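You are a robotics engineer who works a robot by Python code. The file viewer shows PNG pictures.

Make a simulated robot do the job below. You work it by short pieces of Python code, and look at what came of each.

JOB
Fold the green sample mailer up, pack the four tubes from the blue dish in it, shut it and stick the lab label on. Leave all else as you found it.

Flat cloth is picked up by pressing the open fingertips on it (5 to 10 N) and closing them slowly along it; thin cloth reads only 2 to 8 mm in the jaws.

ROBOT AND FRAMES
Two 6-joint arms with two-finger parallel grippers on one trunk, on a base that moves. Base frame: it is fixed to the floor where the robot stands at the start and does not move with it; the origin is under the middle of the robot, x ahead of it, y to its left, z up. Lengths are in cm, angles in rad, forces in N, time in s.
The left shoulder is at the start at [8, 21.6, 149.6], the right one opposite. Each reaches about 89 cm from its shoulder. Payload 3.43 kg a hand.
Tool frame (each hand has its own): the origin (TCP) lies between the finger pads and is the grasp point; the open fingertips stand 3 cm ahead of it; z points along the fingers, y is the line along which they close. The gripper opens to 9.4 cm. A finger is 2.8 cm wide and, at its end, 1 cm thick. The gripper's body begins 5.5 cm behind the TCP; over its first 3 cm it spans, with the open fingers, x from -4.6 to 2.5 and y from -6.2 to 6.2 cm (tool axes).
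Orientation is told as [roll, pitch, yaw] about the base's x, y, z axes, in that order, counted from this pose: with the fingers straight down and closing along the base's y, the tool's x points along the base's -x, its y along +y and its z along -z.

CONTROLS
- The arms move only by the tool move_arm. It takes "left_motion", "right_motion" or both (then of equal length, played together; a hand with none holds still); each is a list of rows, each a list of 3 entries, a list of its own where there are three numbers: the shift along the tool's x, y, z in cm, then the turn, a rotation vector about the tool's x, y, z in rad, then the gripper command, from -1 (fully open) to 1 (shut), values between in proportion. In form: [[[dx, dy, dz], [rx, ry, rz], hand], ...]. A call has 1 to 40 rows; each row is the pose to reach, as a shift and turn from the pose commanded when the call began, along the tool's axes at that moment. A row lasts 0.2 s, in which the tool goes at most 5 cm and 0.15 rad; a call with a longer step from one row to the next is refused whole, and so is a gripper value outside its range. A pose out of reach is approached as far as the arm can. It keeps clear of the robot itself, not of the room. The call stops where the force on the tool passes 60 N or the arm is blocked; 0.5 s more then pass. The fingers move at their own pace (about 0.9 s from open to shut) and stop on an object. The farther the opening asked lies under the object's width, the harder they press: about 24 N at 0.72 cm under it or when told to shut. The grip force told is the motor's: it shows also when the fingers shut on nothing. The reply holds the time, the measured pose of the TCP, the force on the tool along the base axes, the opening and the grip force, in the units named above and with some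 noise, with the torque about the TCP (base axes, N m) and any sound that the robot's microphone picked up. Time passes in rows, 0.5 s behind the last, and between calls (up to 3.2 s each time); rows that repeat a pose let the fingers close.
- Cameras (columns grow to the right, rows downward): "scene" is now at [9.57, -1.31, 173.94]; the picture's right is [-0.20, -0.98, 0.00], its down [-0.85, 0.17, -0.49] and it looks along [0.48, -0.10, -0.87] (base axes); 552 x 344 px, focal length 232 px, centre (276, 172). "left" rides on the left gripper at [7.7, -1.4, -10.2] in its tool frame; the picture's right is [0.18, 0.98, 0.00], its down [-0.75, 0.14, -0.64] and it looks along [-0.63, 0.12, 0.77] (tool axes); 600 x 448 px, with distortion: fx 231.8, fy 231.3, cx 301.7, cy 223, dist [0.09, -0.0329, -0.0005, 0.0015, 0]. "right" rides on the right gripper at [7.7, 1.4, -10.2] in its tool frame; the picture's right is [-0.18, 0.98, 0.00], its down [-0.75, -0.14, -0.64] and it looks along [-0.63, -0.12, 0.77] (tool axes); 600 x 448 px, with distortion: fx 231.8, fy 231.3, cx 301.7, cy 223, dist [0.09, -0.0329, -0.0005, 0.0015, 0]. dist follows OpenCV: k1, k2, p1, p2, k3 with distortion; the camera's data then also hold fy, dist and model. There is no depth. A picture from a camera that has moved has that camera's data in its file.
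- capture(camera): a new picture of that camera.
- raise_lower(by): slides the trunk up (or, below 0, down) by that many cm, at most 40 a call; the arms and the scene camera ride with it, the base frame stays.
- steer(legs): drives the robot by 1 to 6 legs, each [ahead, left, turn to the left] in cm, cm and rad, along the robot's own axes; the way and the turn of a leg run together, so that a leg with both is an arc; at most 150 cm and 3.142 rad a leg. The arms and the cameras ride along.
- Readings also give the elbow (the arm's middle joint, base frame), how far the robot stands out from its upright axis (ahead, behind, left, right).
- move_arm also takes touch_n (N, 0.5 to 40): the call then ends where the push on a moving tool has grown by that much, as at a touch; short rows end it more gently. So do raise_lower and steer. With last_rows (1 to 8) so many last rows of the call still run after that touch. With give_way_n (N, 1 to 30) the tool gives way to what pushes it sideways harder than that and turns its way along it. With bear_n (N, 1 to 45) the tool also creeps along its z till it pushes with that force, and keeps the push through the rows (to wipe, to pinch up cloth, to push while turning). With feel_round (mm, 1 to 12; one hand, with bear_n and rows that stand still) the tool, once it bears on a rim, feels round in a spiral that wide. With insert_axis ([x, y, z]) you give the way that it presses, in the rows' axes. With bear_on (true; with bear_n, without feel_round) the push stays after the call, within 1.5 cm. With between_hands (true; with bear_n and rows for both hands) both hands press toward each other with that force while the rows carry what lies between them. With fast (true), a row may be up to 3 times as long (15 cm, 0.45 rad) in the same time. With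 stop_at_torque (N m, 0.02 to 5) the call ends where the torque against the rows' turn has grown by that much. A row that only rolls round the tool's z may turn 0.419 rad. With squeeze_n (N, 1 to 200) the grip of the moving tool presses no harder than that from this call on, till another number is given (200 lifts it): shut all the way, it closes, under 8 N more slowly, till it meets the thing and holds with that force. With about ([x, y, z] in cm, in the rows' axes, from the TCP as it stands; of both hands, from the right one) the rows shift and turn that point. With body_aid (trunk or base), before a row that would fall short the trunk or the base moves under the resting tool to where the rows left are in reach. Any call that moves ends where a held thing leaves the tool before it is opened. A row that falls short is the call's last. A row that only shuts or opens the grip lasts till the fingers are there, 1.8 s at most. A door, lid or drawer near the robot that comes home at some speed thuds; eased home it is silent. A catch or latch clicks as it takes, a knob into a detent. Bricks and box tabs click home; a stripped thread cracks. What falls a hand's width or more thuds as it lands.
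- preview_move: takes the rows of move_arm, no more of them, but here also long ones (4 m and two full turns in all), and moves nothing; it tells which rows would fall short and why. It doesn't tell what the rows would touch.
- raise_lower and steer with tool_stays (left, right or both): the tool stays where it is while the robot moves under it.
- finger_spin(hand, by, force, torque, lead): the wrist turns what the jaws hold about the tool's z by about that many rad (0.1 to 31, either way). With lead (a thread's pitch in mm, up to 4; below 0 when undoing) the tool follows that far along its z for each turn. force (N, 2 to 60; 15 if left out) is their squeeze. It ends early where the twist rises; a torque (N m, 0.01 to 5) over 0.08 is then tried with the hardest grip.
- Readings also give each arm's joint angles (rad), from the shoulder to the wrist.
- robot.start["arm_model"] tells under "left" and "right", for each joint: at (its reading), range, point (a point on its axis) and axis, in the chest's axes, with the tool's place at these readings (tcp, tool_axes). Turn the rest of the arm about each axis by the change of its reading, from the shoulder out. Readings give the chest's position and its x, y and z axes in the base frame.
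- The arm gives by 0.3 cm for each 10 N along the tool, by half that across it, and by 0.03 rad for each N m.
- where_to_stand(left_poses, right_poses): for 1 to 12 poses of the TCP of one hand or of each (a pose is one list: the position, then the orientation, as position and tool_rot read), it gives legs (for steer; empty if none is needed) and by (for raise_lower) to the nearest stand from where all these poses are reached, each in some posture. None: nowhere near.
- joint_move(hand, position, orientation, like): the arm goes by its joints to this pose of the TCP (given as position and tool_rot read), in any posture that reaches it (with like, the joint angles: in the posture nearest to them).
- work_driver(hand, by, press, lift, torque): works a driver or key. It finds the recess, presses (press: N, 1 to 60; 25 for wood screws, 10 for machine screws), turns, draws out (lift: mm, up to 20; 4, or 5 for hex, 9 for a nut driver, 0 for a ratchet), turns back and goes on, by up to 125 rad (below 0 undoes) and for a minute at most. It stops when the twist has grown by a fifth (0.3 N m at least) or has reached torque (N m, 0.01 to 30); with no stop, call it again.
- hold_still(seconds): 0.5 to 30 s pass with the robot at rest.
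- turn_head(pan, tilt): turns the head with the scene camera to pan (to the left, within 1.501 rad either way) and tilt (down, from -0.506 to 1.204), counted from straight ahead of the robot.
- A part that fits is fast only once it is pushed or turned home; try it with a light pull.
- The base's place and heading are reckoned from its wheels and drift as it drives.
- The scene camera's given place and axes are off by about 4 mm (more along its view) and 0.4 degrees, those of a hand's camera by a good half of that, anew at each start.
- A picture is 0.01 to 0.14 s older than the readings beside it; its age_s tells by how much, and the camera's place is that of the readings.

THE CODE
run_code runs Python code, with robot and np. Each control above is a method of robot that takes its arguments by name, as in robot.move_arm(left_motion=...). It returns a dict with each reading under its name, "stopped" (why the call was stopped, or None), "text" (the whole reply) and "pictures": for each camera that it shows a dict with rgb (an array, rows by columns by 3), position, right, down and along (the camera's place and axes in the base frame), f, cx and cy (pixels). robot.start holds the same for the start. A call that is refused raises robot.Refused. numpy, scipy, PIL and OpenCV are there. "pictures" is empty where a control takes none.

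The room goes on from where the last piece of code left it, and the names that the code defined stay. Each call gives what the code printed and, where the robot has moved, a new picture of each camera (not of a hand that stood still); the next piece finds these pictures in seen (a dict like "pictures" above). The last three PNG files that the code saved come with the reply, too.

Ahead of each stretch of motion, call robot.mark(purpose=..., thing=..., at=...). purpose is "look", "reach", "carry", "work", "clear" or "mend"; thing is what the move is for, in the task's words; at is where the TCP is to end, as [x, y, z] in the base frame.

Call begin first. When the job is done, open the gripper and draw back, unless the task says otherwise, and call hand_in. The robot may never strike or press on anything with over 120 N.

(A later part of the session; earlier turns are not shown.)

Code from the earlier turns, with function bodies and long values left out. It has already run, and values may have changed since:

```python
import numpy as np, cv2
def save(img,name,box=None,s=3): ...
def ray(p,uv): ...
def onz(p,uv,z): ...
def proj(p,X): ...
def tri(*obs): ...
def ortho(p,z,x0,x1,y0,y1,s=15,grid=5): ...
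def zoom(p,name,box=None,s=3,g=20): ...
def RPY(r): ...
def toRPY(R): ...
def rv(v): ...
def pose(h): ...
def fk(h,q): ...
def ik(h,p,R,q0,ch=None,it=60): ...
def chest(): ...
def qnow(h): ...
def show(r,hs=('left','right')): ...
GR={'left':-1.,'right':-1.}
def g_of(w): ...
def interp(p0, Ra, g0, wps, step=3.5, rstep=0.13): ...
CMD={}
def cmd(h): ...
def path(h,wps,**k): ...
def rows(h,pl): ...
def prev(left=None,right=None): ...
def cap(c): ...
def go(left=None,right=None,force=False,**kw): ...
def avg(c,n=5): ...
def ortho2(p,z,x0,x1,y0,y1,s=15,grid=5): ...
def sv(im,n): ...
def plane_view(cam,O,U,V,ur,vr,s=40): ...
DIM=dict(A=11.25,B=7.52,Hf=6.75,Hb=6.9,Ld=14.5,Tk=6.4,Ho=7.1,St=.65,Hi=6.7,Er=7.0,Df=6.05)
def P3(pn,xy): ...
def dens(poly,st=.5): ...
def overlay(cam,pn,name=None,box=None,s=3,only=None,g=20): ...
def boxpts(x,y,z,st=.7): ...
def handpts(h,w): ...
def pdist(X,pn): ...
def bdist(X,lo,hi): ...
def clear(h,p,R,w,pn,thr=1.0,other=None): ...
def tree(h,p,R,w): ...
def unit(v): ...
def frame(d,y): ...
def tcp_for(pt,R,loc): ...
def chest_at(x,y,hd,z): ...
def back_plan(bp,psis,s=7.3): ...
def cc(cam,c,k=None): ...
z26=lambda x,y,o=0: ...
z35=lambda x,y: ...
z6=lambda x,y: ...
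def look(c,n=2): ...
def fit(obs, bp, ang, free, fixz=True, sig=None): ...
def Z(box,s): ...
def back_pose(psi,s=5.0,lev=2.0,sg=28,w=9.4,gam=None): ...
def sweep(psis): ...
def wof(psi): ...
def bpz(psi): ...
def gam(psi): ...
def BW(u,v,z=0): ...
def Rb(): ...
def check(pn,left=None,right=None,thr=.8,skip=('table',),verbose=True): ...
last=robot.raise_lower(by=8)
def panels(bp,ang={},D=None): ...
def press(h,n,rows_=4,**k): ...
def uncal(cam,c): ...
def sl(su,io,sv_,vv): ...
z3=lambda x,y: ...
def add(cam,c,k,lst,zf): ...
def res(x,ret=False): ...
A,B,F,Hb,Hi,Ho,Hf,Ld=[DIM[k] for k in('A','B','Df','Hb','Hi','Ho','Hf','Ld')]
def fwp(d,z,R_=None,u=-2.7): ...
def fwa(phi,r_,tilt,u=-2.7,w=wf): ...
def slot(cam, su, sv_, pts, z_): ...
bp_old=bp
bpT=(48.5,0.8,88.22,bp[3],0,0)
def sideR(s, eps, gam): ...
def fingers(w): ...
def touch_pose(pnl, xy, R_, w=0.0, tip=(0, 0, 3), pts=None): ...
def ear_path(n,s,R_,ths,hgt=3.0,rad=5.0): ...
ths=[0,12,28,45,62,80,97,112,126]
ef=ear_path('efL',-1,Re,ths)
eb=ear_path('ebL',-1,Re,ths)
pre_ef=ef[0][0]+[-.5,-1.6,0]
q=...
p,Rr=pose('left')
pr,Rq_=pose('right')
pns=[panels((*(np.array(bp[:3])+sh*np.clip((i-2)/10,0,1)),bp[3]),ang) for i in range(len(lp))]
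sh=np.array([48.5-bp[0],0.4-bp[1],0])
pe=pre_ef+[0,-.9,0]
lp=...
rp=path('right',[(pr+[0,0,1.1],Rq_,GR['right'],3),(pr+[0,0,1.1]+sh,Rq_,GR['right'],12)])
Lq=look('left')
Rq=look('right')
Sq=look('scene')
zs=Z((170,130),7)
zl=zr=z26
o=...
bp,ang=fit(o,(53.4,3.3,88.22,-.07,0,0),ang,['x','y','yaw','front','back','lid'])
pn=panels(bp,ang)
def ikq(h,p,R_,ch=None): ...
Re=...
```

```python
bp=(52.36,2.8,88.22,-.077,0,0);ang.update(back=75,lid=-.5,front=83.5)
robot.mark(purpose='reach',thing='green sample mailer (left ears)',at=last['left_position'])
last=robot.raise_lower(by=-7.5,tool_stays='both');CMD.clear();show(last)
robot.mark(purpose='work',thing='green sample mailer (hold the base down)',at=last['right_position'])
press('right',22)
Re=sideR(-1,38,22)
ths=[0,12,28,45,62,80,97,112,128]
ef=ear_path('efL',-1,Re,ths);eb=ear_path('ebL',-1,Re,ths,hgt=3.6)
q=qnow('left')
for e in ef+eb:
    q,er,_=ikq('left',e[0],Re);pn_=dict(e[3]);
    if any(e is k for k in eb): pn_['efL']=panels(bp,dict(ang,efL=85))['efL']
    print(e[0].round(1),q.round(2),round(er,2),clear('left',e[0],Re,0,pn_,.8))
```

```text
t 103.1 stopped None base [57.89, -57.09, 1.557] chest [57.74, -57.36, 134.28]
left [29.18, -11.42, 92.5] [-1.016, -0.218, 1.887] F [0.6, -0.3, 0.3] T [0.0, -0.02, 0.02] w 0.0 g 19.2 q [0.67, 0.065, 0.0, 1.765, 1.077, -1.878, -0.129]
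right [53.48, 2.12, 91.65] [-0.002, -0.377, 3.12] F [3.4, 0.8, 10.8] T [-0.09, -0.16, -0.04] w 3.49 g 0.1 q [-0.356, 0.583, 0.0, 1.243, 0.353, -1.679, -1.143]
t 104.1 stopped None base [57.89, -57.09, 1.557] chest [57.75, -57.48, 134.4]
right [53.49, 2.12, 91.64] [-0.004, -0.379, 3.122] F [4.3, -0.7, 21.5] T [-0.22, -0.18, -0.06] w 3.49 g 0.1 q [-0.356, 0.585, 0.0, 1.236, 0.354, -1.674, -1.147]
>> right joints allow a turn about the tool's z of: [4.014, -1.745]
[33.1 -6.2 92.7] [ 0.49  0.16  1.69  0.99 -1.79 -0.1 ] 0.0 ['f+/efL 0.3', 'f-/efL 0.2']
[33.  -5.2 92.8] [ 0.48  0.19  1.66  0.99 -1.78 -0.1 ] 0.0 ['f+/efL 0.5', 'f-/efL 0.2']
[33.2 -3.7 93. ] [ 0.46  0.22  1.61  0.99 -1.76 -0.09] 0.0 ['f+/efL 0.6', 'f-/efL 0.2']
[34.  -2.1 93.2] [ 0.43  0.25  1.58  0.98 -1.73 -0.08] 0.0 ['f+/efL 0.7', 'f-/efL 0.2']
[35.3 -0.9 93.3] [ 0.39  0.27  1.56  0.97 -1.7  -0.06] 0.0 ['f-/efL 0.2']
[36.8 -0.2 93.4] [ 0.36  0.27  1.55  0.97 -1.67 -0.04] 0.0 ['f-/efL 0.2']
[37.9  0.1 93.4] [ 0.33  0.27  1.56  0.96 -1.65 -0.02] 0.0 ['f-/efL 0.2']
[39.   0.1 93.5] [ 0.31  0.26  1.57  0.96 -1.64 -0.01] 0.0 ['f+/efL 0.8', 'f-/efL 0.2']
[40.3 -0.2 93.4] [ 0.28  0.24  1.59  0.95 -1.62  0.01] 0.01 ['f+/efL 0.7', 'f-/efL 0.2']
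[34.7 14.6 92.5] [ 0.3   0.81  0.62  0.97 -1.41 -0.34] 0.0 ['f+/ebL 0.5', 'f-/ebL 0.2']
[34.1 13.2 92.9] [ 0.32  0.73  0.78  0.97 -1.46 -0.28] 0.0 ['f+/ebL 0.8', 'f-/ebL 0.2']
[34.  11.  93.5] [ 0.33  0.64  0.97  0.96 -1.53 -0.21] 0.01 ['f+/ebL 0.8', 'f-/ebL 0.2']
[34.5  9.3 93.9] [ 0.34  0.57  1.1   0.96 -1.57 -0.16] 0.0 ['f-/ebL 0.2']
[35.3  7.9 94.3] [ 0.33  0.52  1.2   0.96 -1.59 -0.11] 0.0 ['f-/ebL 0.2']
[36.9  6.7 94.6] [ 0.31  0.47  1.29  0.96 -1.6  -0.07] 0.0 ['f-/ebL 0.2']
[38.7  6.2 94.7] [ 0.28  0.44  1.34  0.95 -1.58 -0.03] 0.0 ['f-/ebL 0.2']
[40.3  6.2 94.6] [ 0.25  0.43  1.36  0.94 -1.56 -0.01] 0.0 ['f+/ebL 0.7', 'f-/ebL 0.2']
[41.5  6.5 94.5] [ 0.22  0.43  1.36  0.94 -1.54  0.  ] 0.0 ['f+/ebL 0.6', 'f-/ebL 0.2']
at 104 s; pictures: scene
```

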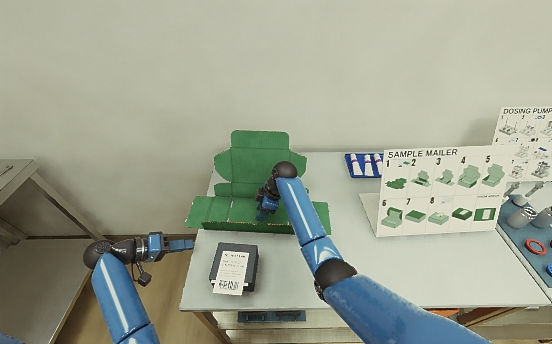

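```python
ths=[0,14,30,47,64,82,100,118,134]
ef=ear_path('efL',-1,Re,ths);eb=ear_path('ebL',-1,Re,ths,hgt=3.6)
robot.mark(purpose='work',thing='green sample mailer (fold the front left ear in)',at=ef[-1][0].tolist())
lp=path('left',[(ef[0][0]+[-.4,-1.3,0],Re,1,2)]+[e[:3] for e in ef])
go(lp)
Lq1=look('left');Rq1=look('right')
mid=ef[4][0]+[-5.5,2.5,.8]
robot.mark(purpose='reach',thing='green sample mailer (back left ear)',at=eb[0][0].tolist())
go(path('left',[(ef[6][0]+[-.3,.3,.2],Re,1),(ef[4][0]+[-1,.6,.3],Re,1),(mid,Re,1,2)]))
Lq=look('left');Rq=look('right');Sq=look('scene')
overlay(Lq1,panels(bp,dict(ang,efL=134)),'a.png',(0,0,600,300),2.6)
overlay(Lq,panels(bp,dict(ang,efL=87)),'b.png',(0,0,600,300),2.6)
overlay(Sq,panels(bp,dict(ang,efL=87)),'c.png',(170,120,350,270),7)
```

```text
t 107.1 stopped None base [57.89, -57.09, 1.557] chest [57.73, -57.47, 134.39]
left [40.75, -0.45, 93.5] [-0.943, -0.231, 1.803] F [-1.7, -0.2, 1.4] T [-0.01, 0.03, -0.04] w 0.0 g 18.8 q [0.272, 0.234, 0.0, 1.613, 0.951, -1.618, 0.024]
>> left joints allow a turn about the tool's z of: [2.967, -2.967]
t 108.3 stopped None base [57.89, -57.09, 1.557] chest [57.71, -57.46, 134.39]
left [29.89, 1.62, 94.04] [-0.946, -0.23, 1.801] F [-0.2, 0.4, 0.0] T [-0.02, -0.04, 0.0] w 0.0 g 19.4 q [0.475, 0.401, 0.0, 1.384, 0.984, -1.747, -0.138]
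>> left joints allow a turn about the tool's z of: [2.793, -3.142]
at 108 s; pictures: scene, left, a.png, b.png, c.png
```

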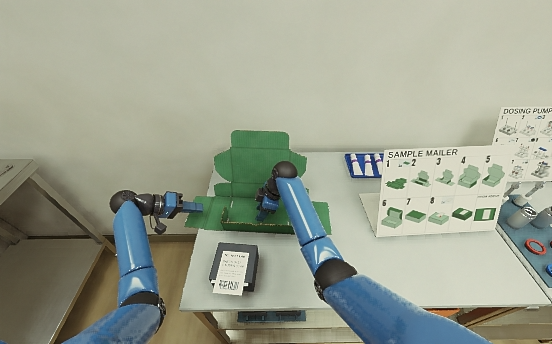

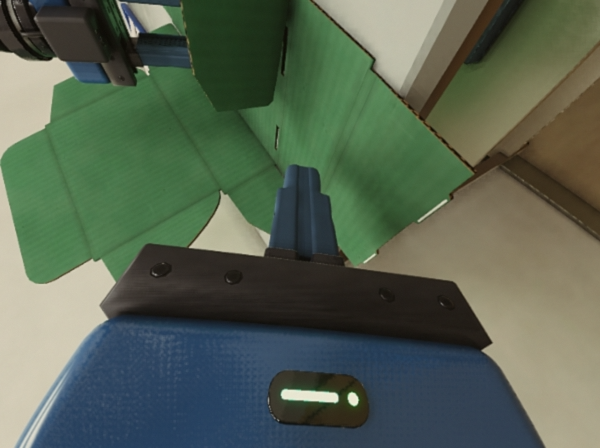

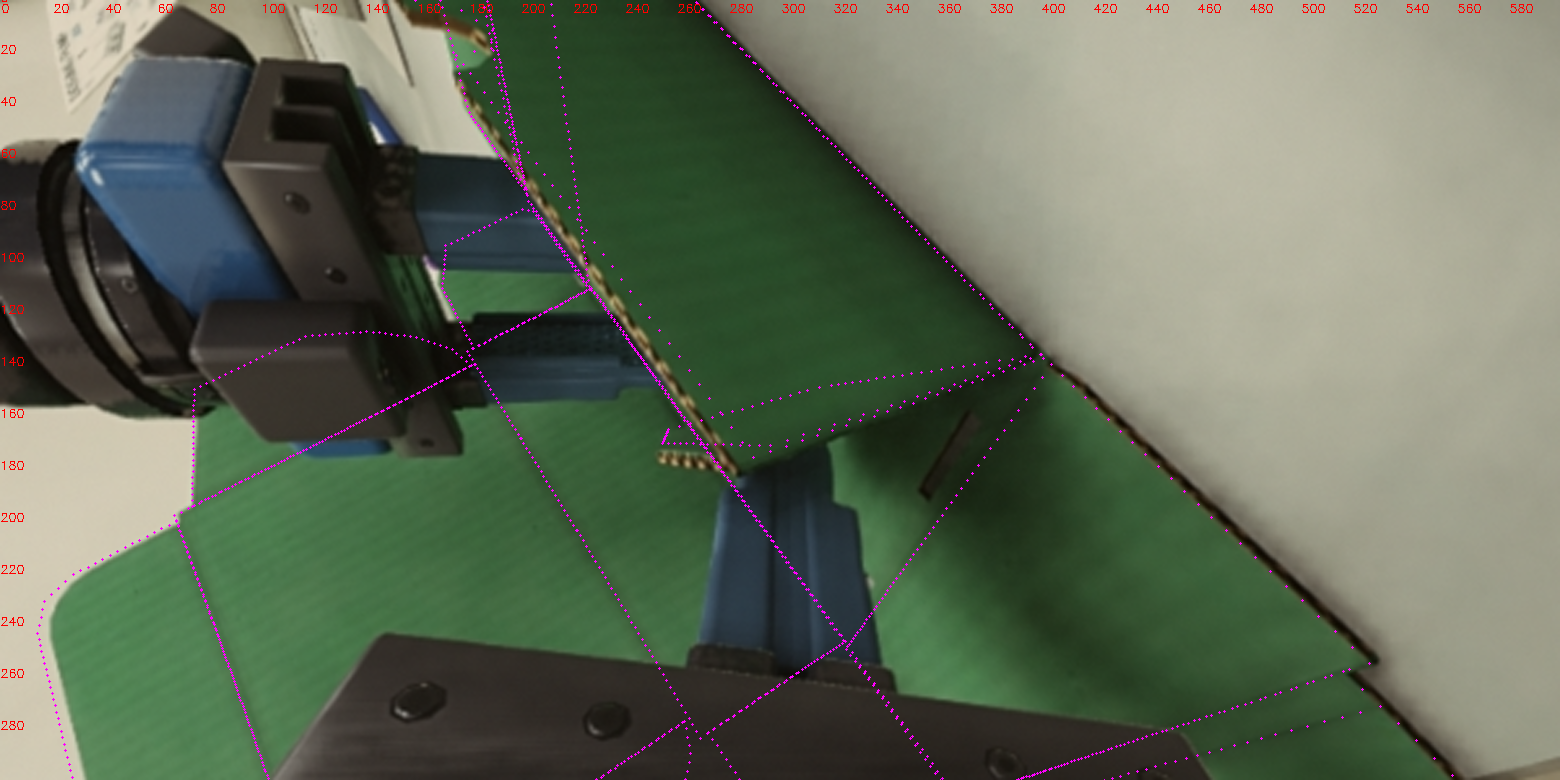

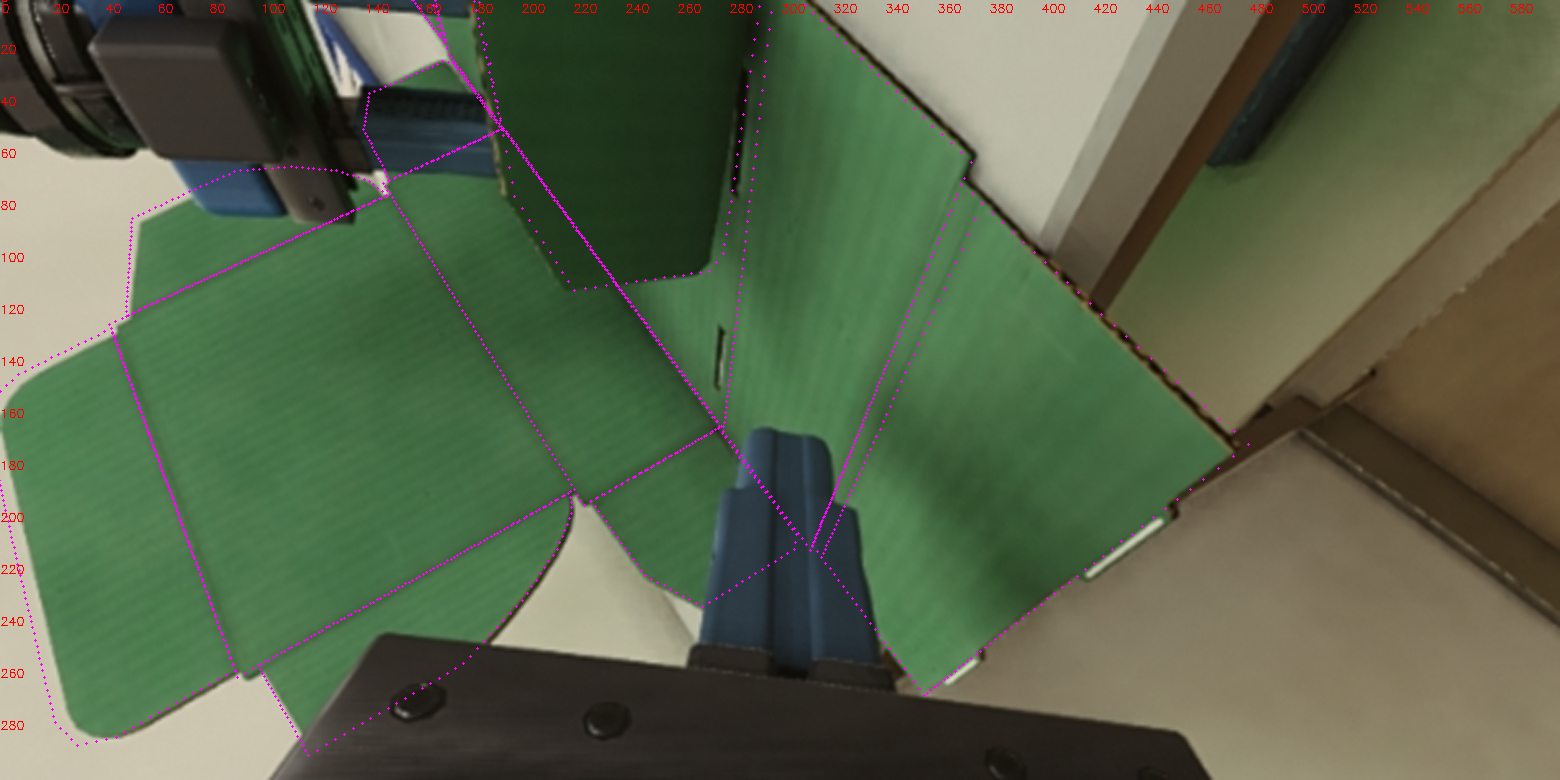

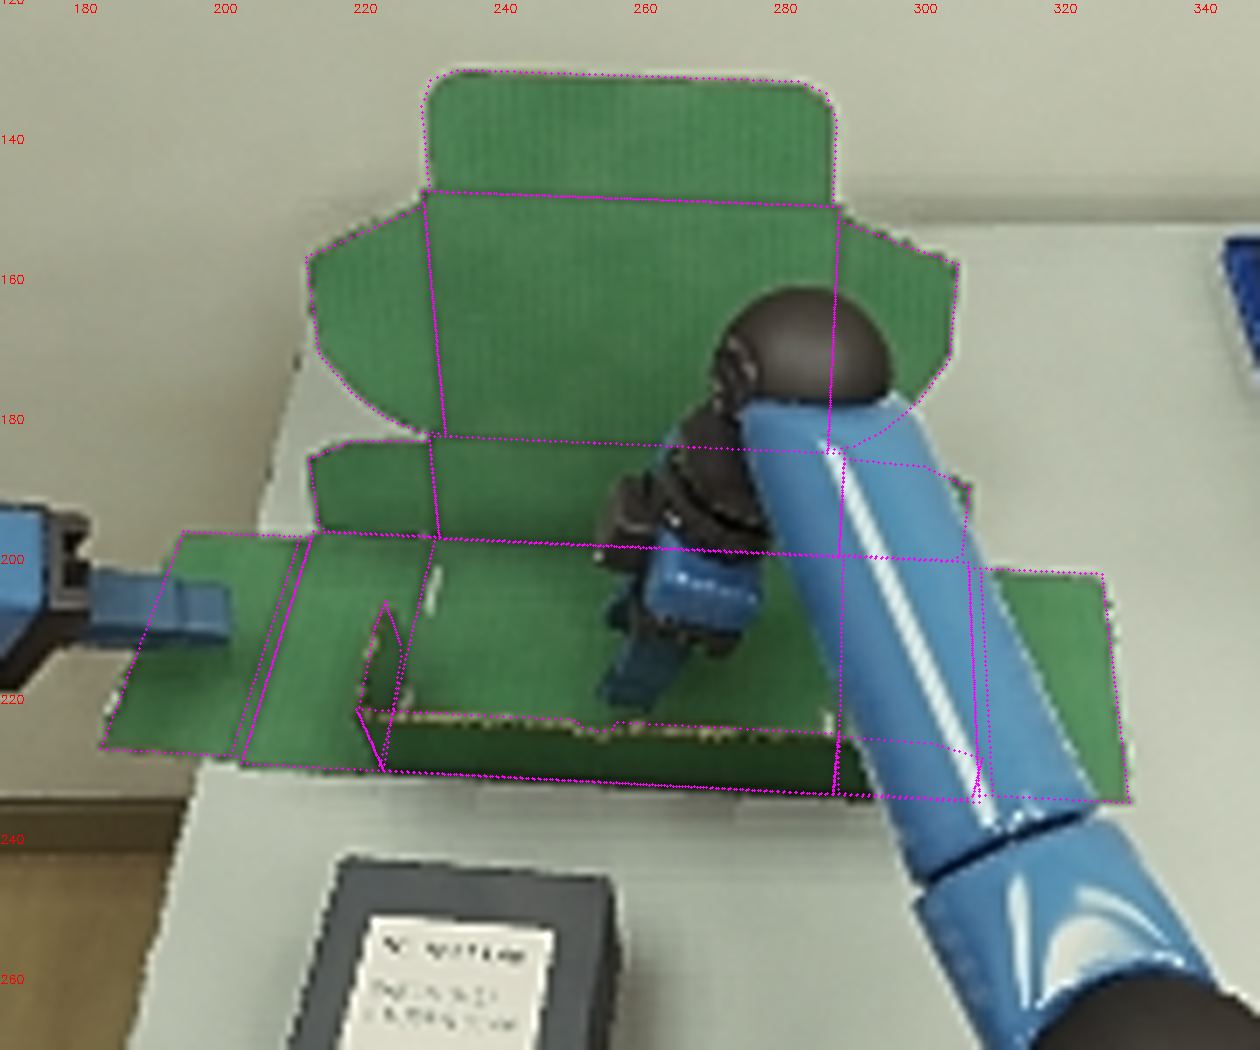

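```python
ang['efL']=89;pn=panels(bp,ang)
ub=Rb()[:,0];vb=Rb()[:,1]
app=path('left',[(eb[0][0]-4.6*ub-3.0*vb+[0,0,.6],Re,1,3),(eb[0][0]-3.2*ub+.3*vb+[0,0,.2],Re,1,2),(eb[0][0]-.2*ub+.6*vb,Re,1,2)])
check(pn,app)
robot.mark(purpose='work',thing='green sample mailer (fold the back left ear in)',at=eb[-1][0].tolist())
go(app+[e[:3] for e in eb[1:]])
Lq1=look('left')
mid=eb[4][0]-6*ub-2.5*vb+[0,0,.6]
robot.mark(purpose='reach',thing='green sample mailer (left side wall)',at=[21,2,86])
go(path('left',[(eb[6][0]+[-.3,-.3,.1],Re,1),(eb[4][0]+[-1,-.9,.3],Re,1),(mid,Re,1,2)]))
Lq=look('left');Rq=look('right');Sq=look('scene')
overlay(Lq1,panels(bp,dict(ang,ebL=134)),'a.png',(0,0,600,300),2.6)
overlay(Lq,panels(bp,dict(ang,ebL=87)),'b.png',(0,0,600,300),2.6)
overlay(Sq,panels(bp,dict(ang,ebL=87)),'c.png',(170,120,350,270),7)
```

```text
n 7 {'left': array([ 0.3 ,  0.85,  0.54,  0.98, -1.38, -0.37])}
t 111.8 stopped None base [57.88, -57.09, 1.559] chest [57.72, -57.48, 134.39]
left [42.0, 6.61, 94.61] [-0.942, -0.229, 1.805] F [-1.3, 0.1, 1.6] T [0.0, -0.03, 0.01] w 0.0 g 19.0 q [0.211, 0.429, 0.0, 1.354, 0.935, -1.534, 0.009]
>> left joints allow a turn about the tool's z of: [2.967, -2.967]
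t 113.1 stopped None base [57.89, -57.09, 1.557] chest [57.7, -57.46, 134.39]
left [29.21, 5.87, 94.82] [-0.948, -0.236, 1.796] F [-0.5, -0.4, -0.1] T [0.03, 0.0, -0.03] w 0.0 g 18.3 q [0.452, 0.531, 0.0, 1.197, 0.977, -1.698, -0.183]
>> left joints allow a turn about the tool's z of: [2.793, -3.142]
at 113 s; pictures: scene, left, a.png, b.png, c.png
```

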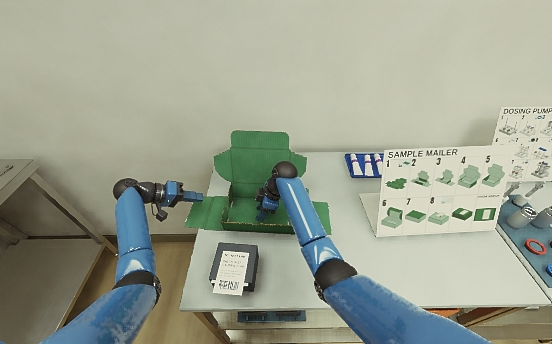

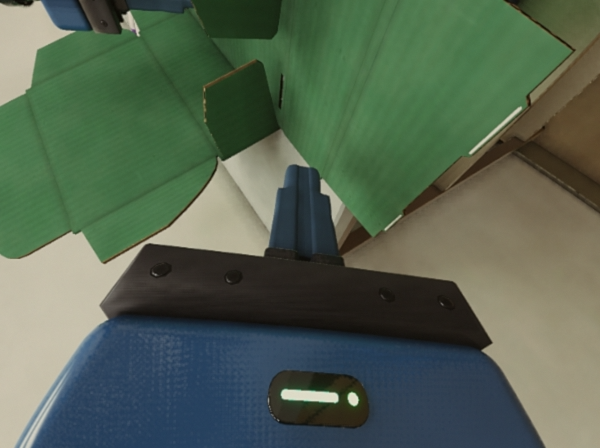

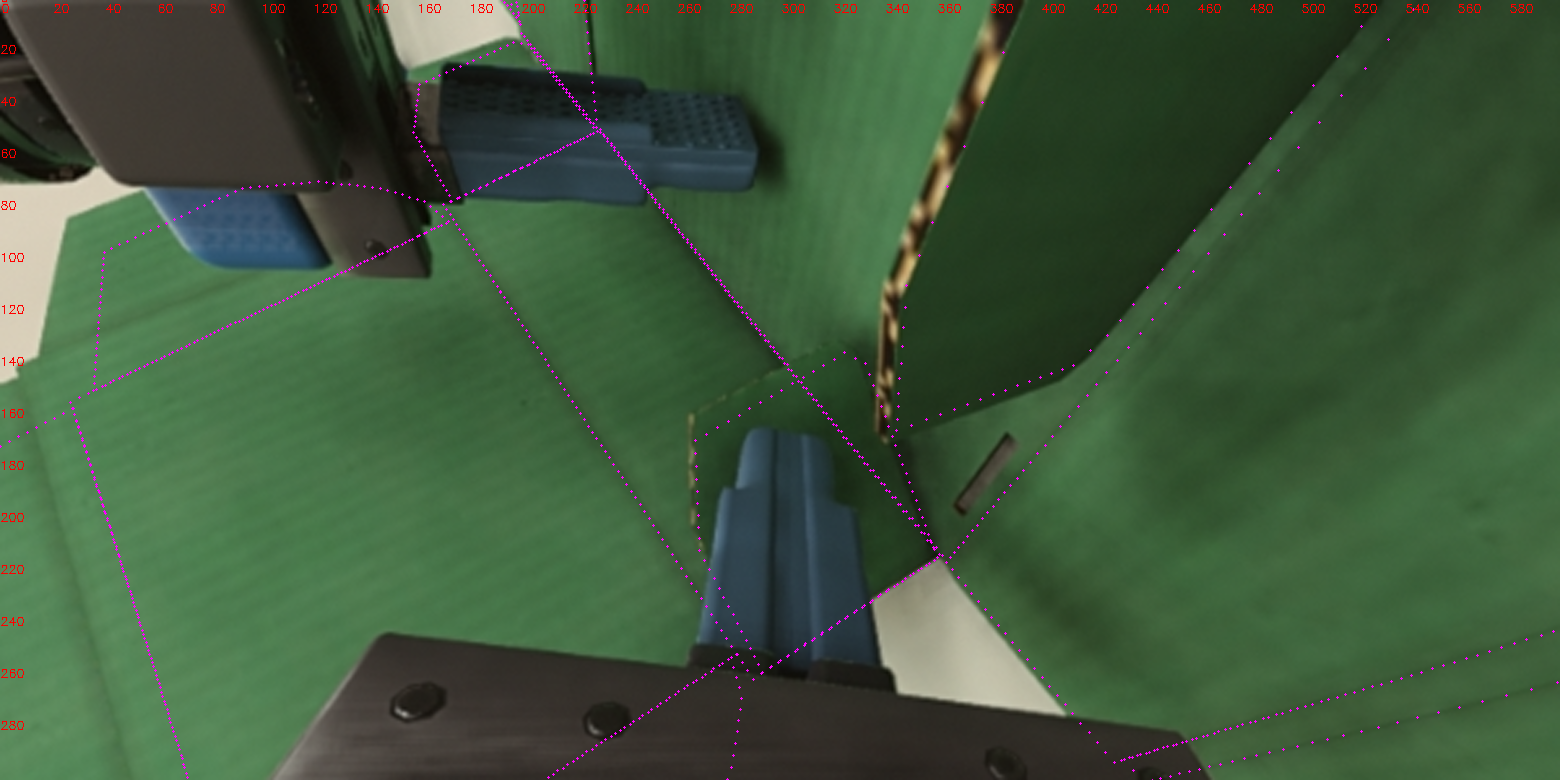

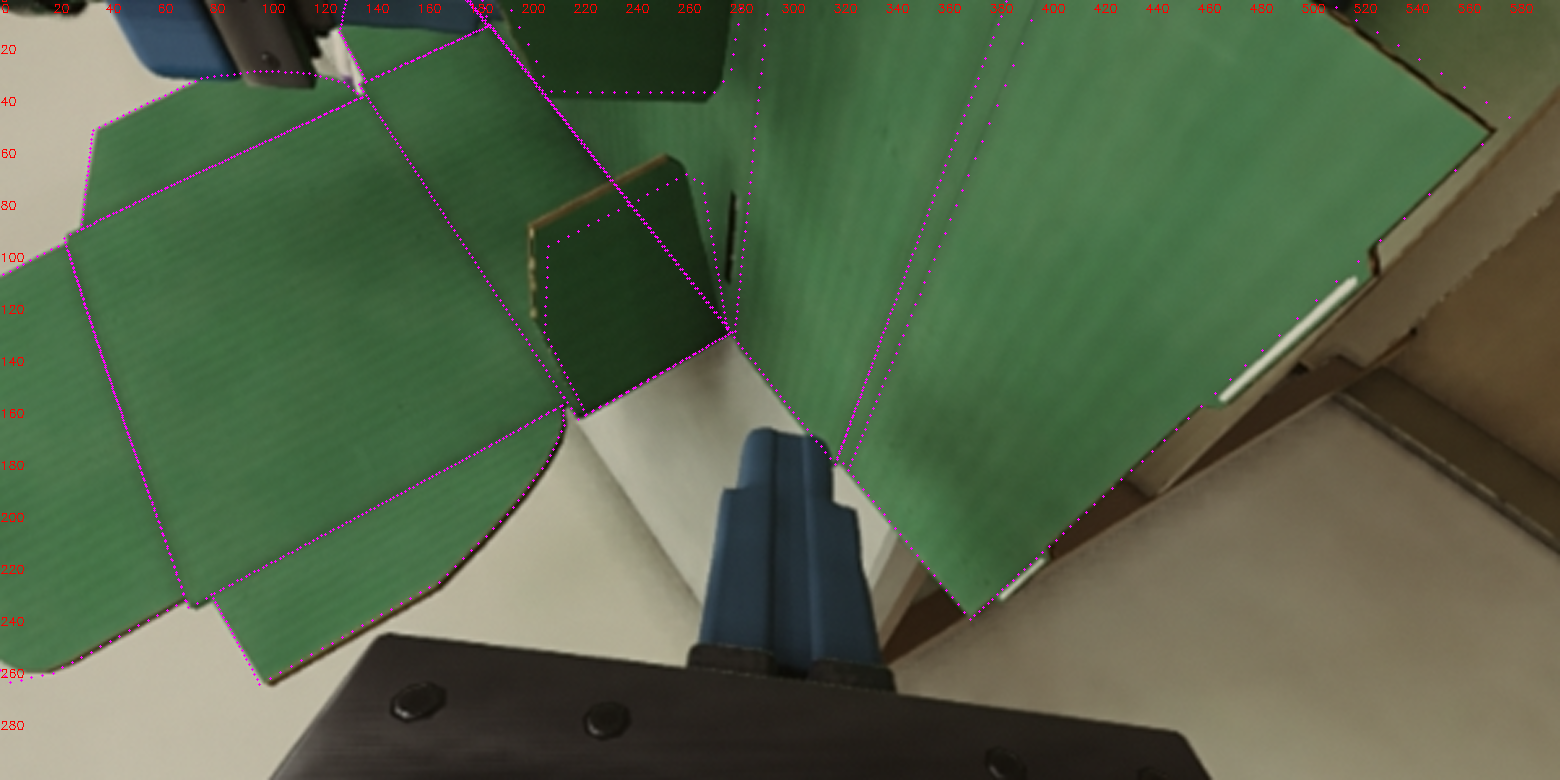

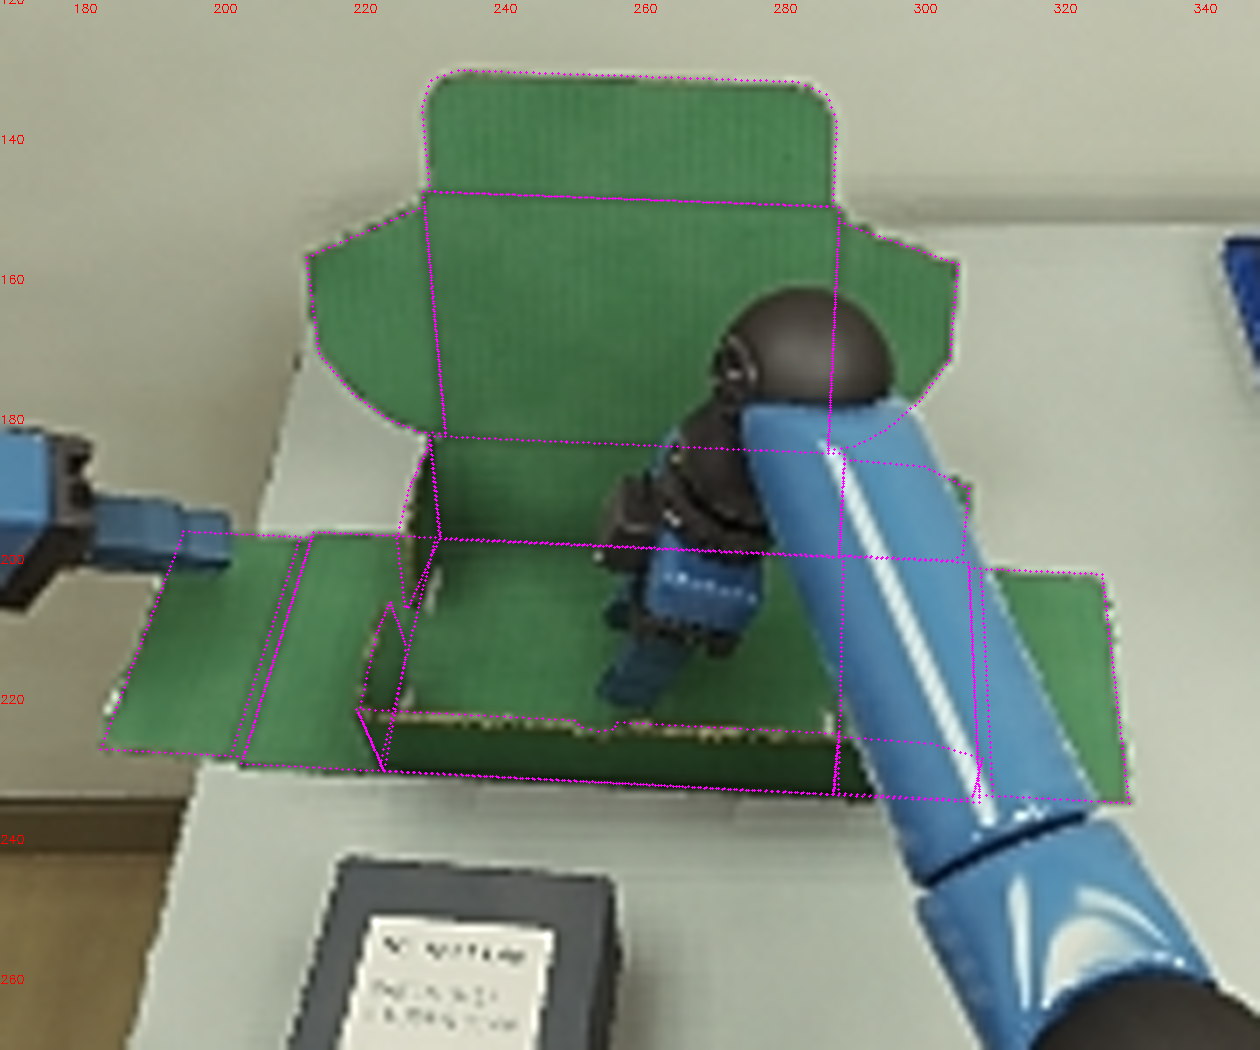

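```python
ang['ebL']=93
zl=z26;print('bench end',onz(Lq,zl(893,517),88.0),onz(Sq,Z((170,120),7)(200,765),88.0),onz(Sq,Z((170,120),7)(259,530),88.0))
def fin(w,up,s):
    H=handpts('left',w);return H['f+' if (s>0)==up else 'f-']
def gap(pnl,X):
    Rp,t,poly=pnl;q=(X-t)@Rp;ins=pdist(np.c_[q[:,:2],np.zeros(len(q))],(np.eye(3),np.zeros(3),poly))<.1
    return -(q[ins,2].max()+.24) if ins.any() else 9
def side_state(s,al,be):
    n='R' if s>0 else 'L';return panels(bp,dict(ang,**{'o'+n:al,'s'+n:be/2,'i'+n:be/2})),n
def side_pose(s,al,be,eps,gam,w,rho,both=False,v=-.3):
    pn_,n=side_state(s,al,be);R_=sideR(s,eps,gam);U_,Lw=fin(w,True,s),fin(w,False,s)
    p=touch_pose(pn_['i'+n],(-s*v,rho),R_,tip=(0,s*w/2,3),pts=U_)
    if both:
        N=np.stack([pn_['i'+n][0][:,2],pn_['o'+n][0][:,2]])
        for it in range(3):
            g=np.array([gap(pn_['i'+n],U_@R_.T+p),gap(pn_['o'+n],Lw@R_.T+p)])
            p=p+np.linalg.lstsq(N,g,rcond=.05)[0]
    return p,R_,g_of(w),pn_,gap(pn_['o'+n],Lw@R_.T+p)
def phase1(s,gam=20):
    out=[]
    for al,w,rho in ((0,0,4.2),(7,0,4.1),(15,0,4),(24,0,3.9),(34,1,3.8),(44,2.3,3.7),(54,3.6,3.7),(64,5,3.7),(73,6.3,3.7),(81,7.3,3.7),(87,7.6,3.7)):
        out.append(side_pose(s,al,14*min(1,al/20),28,gam,w,rho))
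    return out
def phase2(s,bes,g0=20):
    out=[]
    for be in bes:
        rho=np.interp(be,[20,90,180],[3.7,3.9,5.3]);w=min(7.6,2*rho*np.sin(np.radians(180-be)/2)+.75+.15*be/180)
        eps=max(28,be/2);gm=np.interp(be,[40,170],[g0,4])
        out.append(side_pose(s,90,be,eps,gm,w,rho,both=70<=be<=160))
    return out
p1=phase1(-1);bes=[22,34,46,58,70,80,90,100,110,120,130,140,150,160,168,175,180];p2=phase2(-1,bes)
oth=tree('right',*pose('right'),3.5)
for k,e in zip(list(range(11))+bes,p1+p2):
    q,er,_=ikq('left',e[0],e[1]);w=(1-e[2])*4.7
    tipu=Rb().T@(e[0]+e[1]@np.array([0,-w/2,3])-BW(0,0))
    print(k,e[0].round(1),'tip',tipu.round(1),'w %.1f gap %.1f'%(w,e[4]),q[[2,4]].round(2),round(er,1),[c for c in clear('left',e[0],e[1],w,e[3],.7,other=oth) if not c.startswith(('f-/iL','f+/oL'))])
for a_ in (60,70,80,90):
    pn_,n=side_state(-1,a_,14);print(a_,pdist(P3(pn_['iL'],dens(pn_['iL'][2],.2)),pn_['dL']).min())
```

```text
bench end [31.457 11.466 88.   ] [31.184 -3.077 88.   ] [31.277 12.026 88.   ]
0 [26.5  3.5 86.2] tip [-23.4  -0.3  -3.3] w 0.0 gap 9.0 [ 0.63 -1.63] 0.0 []
1 [26.2  3.5 88.9] tip [-23.6  -0.3  -0.7] w 0.0 gap 9.0 [ 0.8  -1.69] 0.0 []
2 [26.6  3.5 91.6] tip [-23.3  -0.3   2.1] w 0.0 gap 9.0 [ 0.95 -1.74] 0.0 []
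3 [27.5  3.4 94.1] tip [-22.3  -0.3   4.5] w 0.0 gap 9.0 [ 1.08 -1.77] 0.0 []
4 [28.3  3.3 95.3] tip [-21.3  -0.3   6.2] w 1.0 gap 9.0 [ 1.15 -1.78] 0.0 []
5 [29.3  3.3 96.3] tip [-20.   -0.3   7.8] w 2.3 gap 9.0 [ 1.21 -1.78] 0.0 []
6 [30.5  3.2 97.1] tip [-18.5  -0.3   9.1] w 3.6 gap 9.0 [ 1.26 -1.78] 0.0 []
7 [31.9  3.  97.6] tip [-16.7  -0.3  10.2] w 5.0 gap 9.0 [ 1.31 -1.77] 0.0 []
8 [33.4  2.9 97.7] tip [-15.   -0.3  10.9] w 6.3 gap 4.0 [ 1.35 -1.76] 0.0 []
9 [34.8  2.8 97.6] tip [-13.3  -0.3  11.3] w 7.3 gap 3.8 [ 1.38 -1.74] 0.0 []
10 [36.   2.7 97.6] tip [-12.1  -0.3  11.4] w 7.6 gap 3.3 [ 1.4  -1.72] 0.0 []
22 [37.3  2.6 97.5] tip [-10.7  -0.3  11.3] w 7.6 gap 2.2 [ 1.43 -1.7 ] 0.0 []
34 [38.2  2.6 97.2] tip [-9.8 -0.3 11. ] w 7.6 gap 1.2 [ 1.44 -1.69] 0.0 []
46 [39.   2.5 96.8] tip [-9.  -0.3 10.6] w 7.6 gap 0.4 [ 1.43 -1.68] 0.0 []
58 [39.7  2.6 96.3] tip [-8.3 -0.3 10. ] w 7.5 gap -0.2 [ 1.41 -1.69] 0.0 ['f+/efL 0.2']
70 [40.   2.6 96.1] tip [-8.  -0.3  9.2] w 7.1 gap -0.0 [ 1.45 -1.72] 0.0 ['f+/efL 0.4']
80 [40.3  2.6 96. ] tip [-7.7 -0.3  8.5] w 6.7 gap 0.0 [ 1.48 -1.74] 0.0 ['f+/efL 0.4']
90 [40.6  2.7 95.9] tip [-7.5 -0.3  7.8] w 6.3 gap 0.0 [ 1.5  -1.77] 0.0 ['f+/efL 0.4']
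100 [40.8  2.7 95.6] tip [-7.3 -0.3  7.1] w 6.0 gap 0.0 [ 1.52 -1.79] 0.0 ['f+/efL 0.4']
110 [41.1  2.8 95.3] tip [-7.2 -0.3  6.3] w 5.7 gap 0.0 [ 1.53 -1.81] 0.0 ['f+/efL 0.4']
120 [41.3  2.8 95. ] tip [-7.3 -0.3  5.5] w 5.2 gap 0.0 [ 1.54 -1.84] 0.0 ['f+/efL 0.4']
130 [41.4  2.9 94.7] tip [-7.6 -0.3  4.8] w 4.7 gap 0.0 [ 1.54 -1.86] 0.0 ['f+/efL 0.4']
140 [41.5  2.9 94.4] tip [-8.  -0.3  4. ] w 4.1 gap -0.0 [ 1.53 -1.88] 0.0 ['f+/efL 0.4']
150 [41.5  3.  94.1] tip [-8.5 -0.3  3.4] w 3.4 gap -0.0 [ 1.53 -1.89] 0.0 ['f+/efL 0.4']
160 [41.4  3.1 93.9] tip [-9.2 -0.3  3. ] w 2.6 gap -0.0 [ 1.51 -1.91] 0.0 ['f+/efL 0.4']
168 [41.5  3.1 93.1] tip [-9.6 -0.3  2. ] w 2.0 gap -0.2 [ 1.49 -1.9 ] 0.0 ['f+/ebL 0.7', 'f+/efL 0.2', 'f+/sL 0.6']
175 [41.3  3.1 93. ] tip [-10.2  -0.3   1.8] w 1.4 gap -0.2 [ 1.48 -1.9 ] 0.0 ['f+/ebL 0.7', 'f+/efL 0.2', 'f+/sL 0.3', 'f-/ebL 0.6', 'f-/sL 0.4']
180 [41.2  3.1 92.8] tip [-10.7  -0.3   1.6] w 0.9 gap -0.1 [ 1.48 -1.9 ] 0.0 ['f+/ebL 0.7', 'f+/efL 0.2', 'f+/sL 0.2', 'f+/iL 0.7', 'f-/ebL 0.2', 'f-/efL 0.7', 'f-/sL 0.3']
60 1.986208772894437
70 1.455170472885716
80 1.5904840750344569
90 1.8198684517121193
at 113 s; pictures: none, as the robot has not moved
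```

```python
pn=panels(bp,ang);p0,R0_=p1[0][:2]
app=path('left',[(p0+[-4.3,.8,6.0],R0_,1,2),(p0+[-5.0,.3,2.2],R0_,1,1),(p0+[-3.6,.2,.2],R0_,1,1),(p0+[-.2,0,-.5],R0_,1,2)])
check(pn,app)
robot.mark(purpose='work',thing='green sample mailer (fold the left side wall up)',at=p1[-1][0].tolist())
def lead(pl,k=1): return [(a,b,pl[min(i+k,len(pl)-1)][2]) for i,(a,b,g) in enumerate(pl)]
go(app+lead([e[:3] for e in p1]))
Lq=look('left');Rq=look('right');Sq=look('scene')
pn_=side_state(-1,87,14)[0]
overlay(Lq,pn_,'a.png',(0,0,600,300),2.6)
overlay(Sq,pn_,'b.png',(170,120,350,270),7)
print(last['right_ft_force'])
```

```text
6 left [24.6  3.6 86.1] ['IK 2.5']
7 left [26.3  3.5 85.7] ['f-/iL 0.8', 'IK 111.3']
n 8 {'left': array([ 0.54,  2.16,  0.03,  1.88, -2.01, -3.  ])}
t 117.3 stopped None base [57.89, -57.09, 1.557] chest [57.79, -57.44, 134.18]
left [36.02, 2.85, 97.45] [-1.106, -0.16, 1.808] F [-1.3, 0.7, 0.8] T [-0.03, -0.05, 0.05] w 7.65 g 0.1 q [0.38, 0.405, 0.0, 1.41, 1.133, -1.723, 0.023]
>> left joints allow a turn about the tool's z of: [2.967, -2.967]
[5.3, -1.6, 21.9]
at 117 s; pictures: scene, left, a.png, b.png
```

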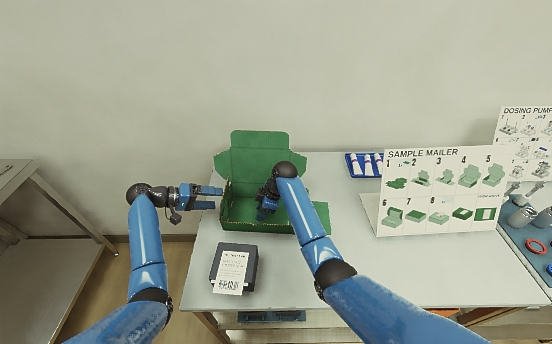

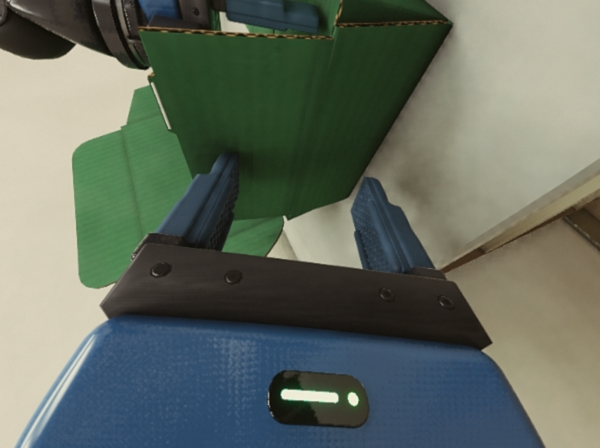

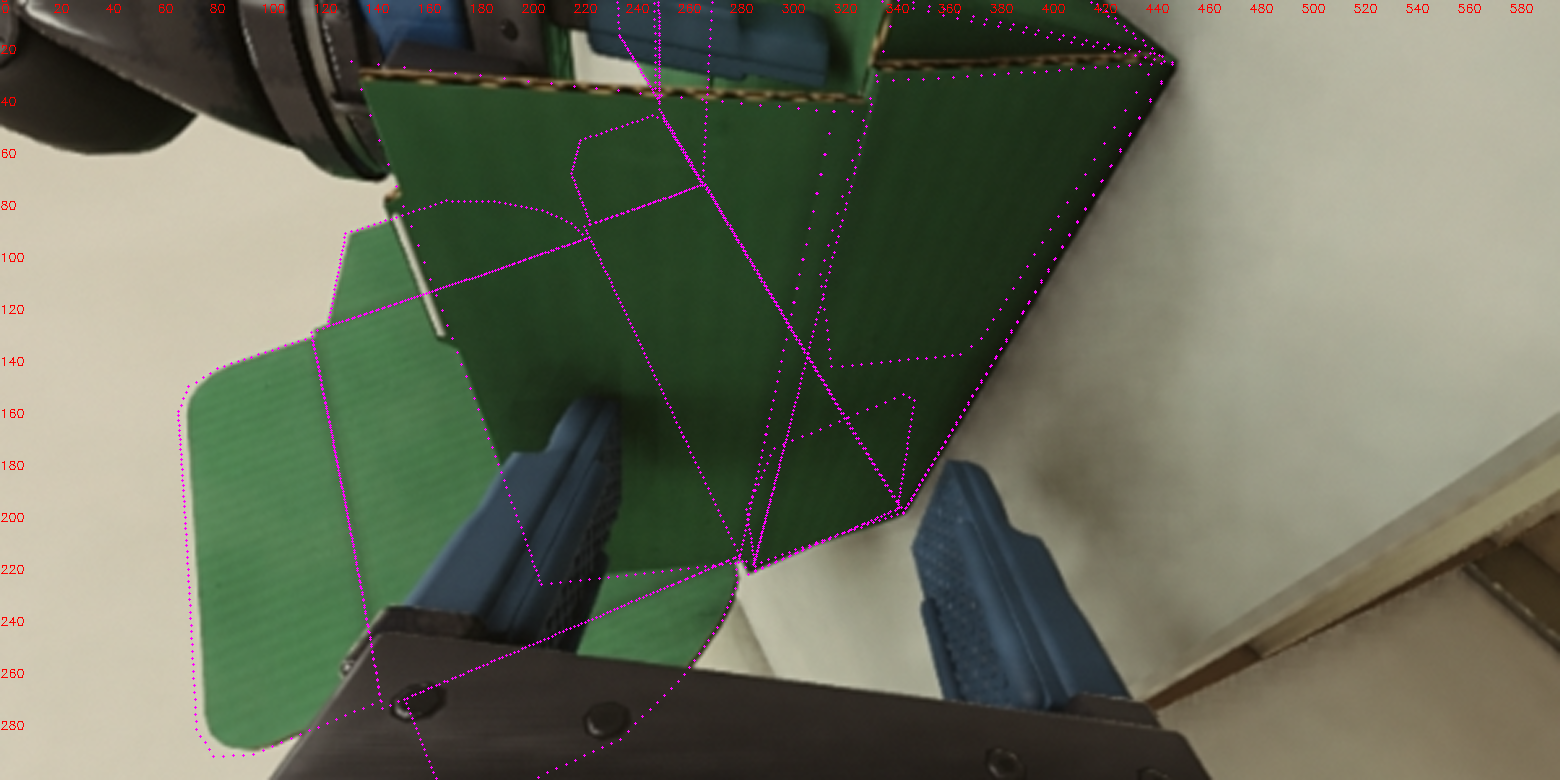

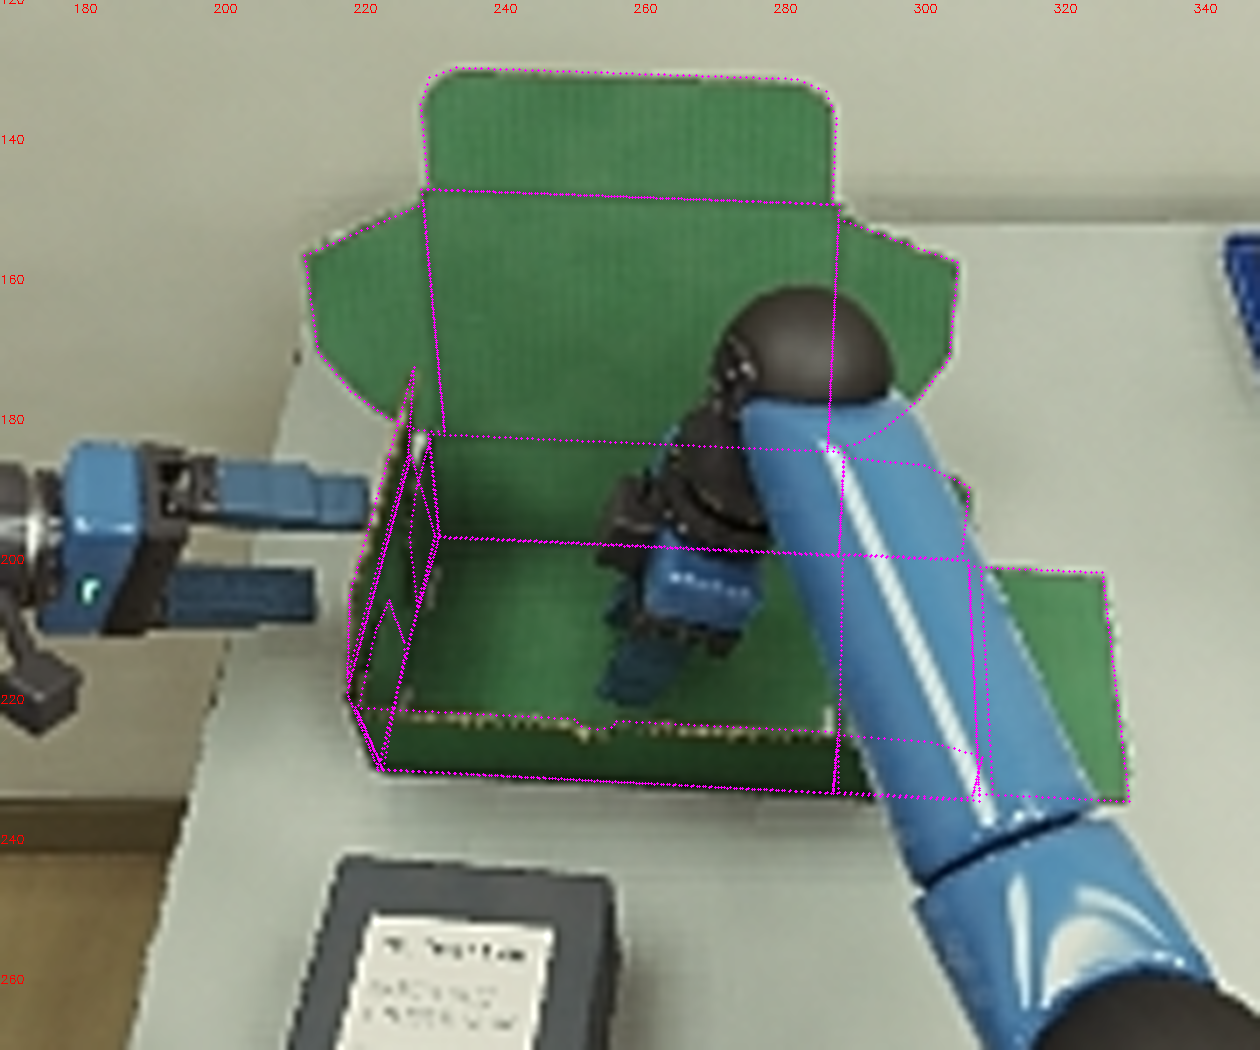

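```python
robot.mark(purpose='work',thing='green sample mailer (roll the left side wall over)',at=p2[-1][0].tolist())
go([e[:3] for e in p2[:9]])
Lq=look('left');Rq=look('right');Sq=look('scene')
pn_=side_state(-1,90,110)[0]
overlay(Lq,pn_,'a.png',(0,0,600,300),2.6)
overlay(Sq,pn_,'b.png',(170,120,350,270),7)
zoom(Rq,'c.png',(150,150,550,300),3.5)
print(last['right_ft_force'])
```

```text
!! left off by [-0.15 -0.16  0.66]
t 119.7 stopped None base [57.89, -57.09, 1.557] chest [57.71, -57.57, 134.21]
left [40.94, 2.61, 95.97] [-0.628, -0.172, 1.609] F [-3.4, 2.4, 10.4] T [-0.08, -0.28, 0.05] w 5.75 g 3.0 q [0.162, 0.431, 0.0, 1.55, 0.668, -1.826, 0.063]
>> left joints allow a turn about the tool's z of: [2.967, -2.793]
[5.1, -0.7, 22.8]
at 120 s; pictures: scene, left, a.png, b.png, c.png
```

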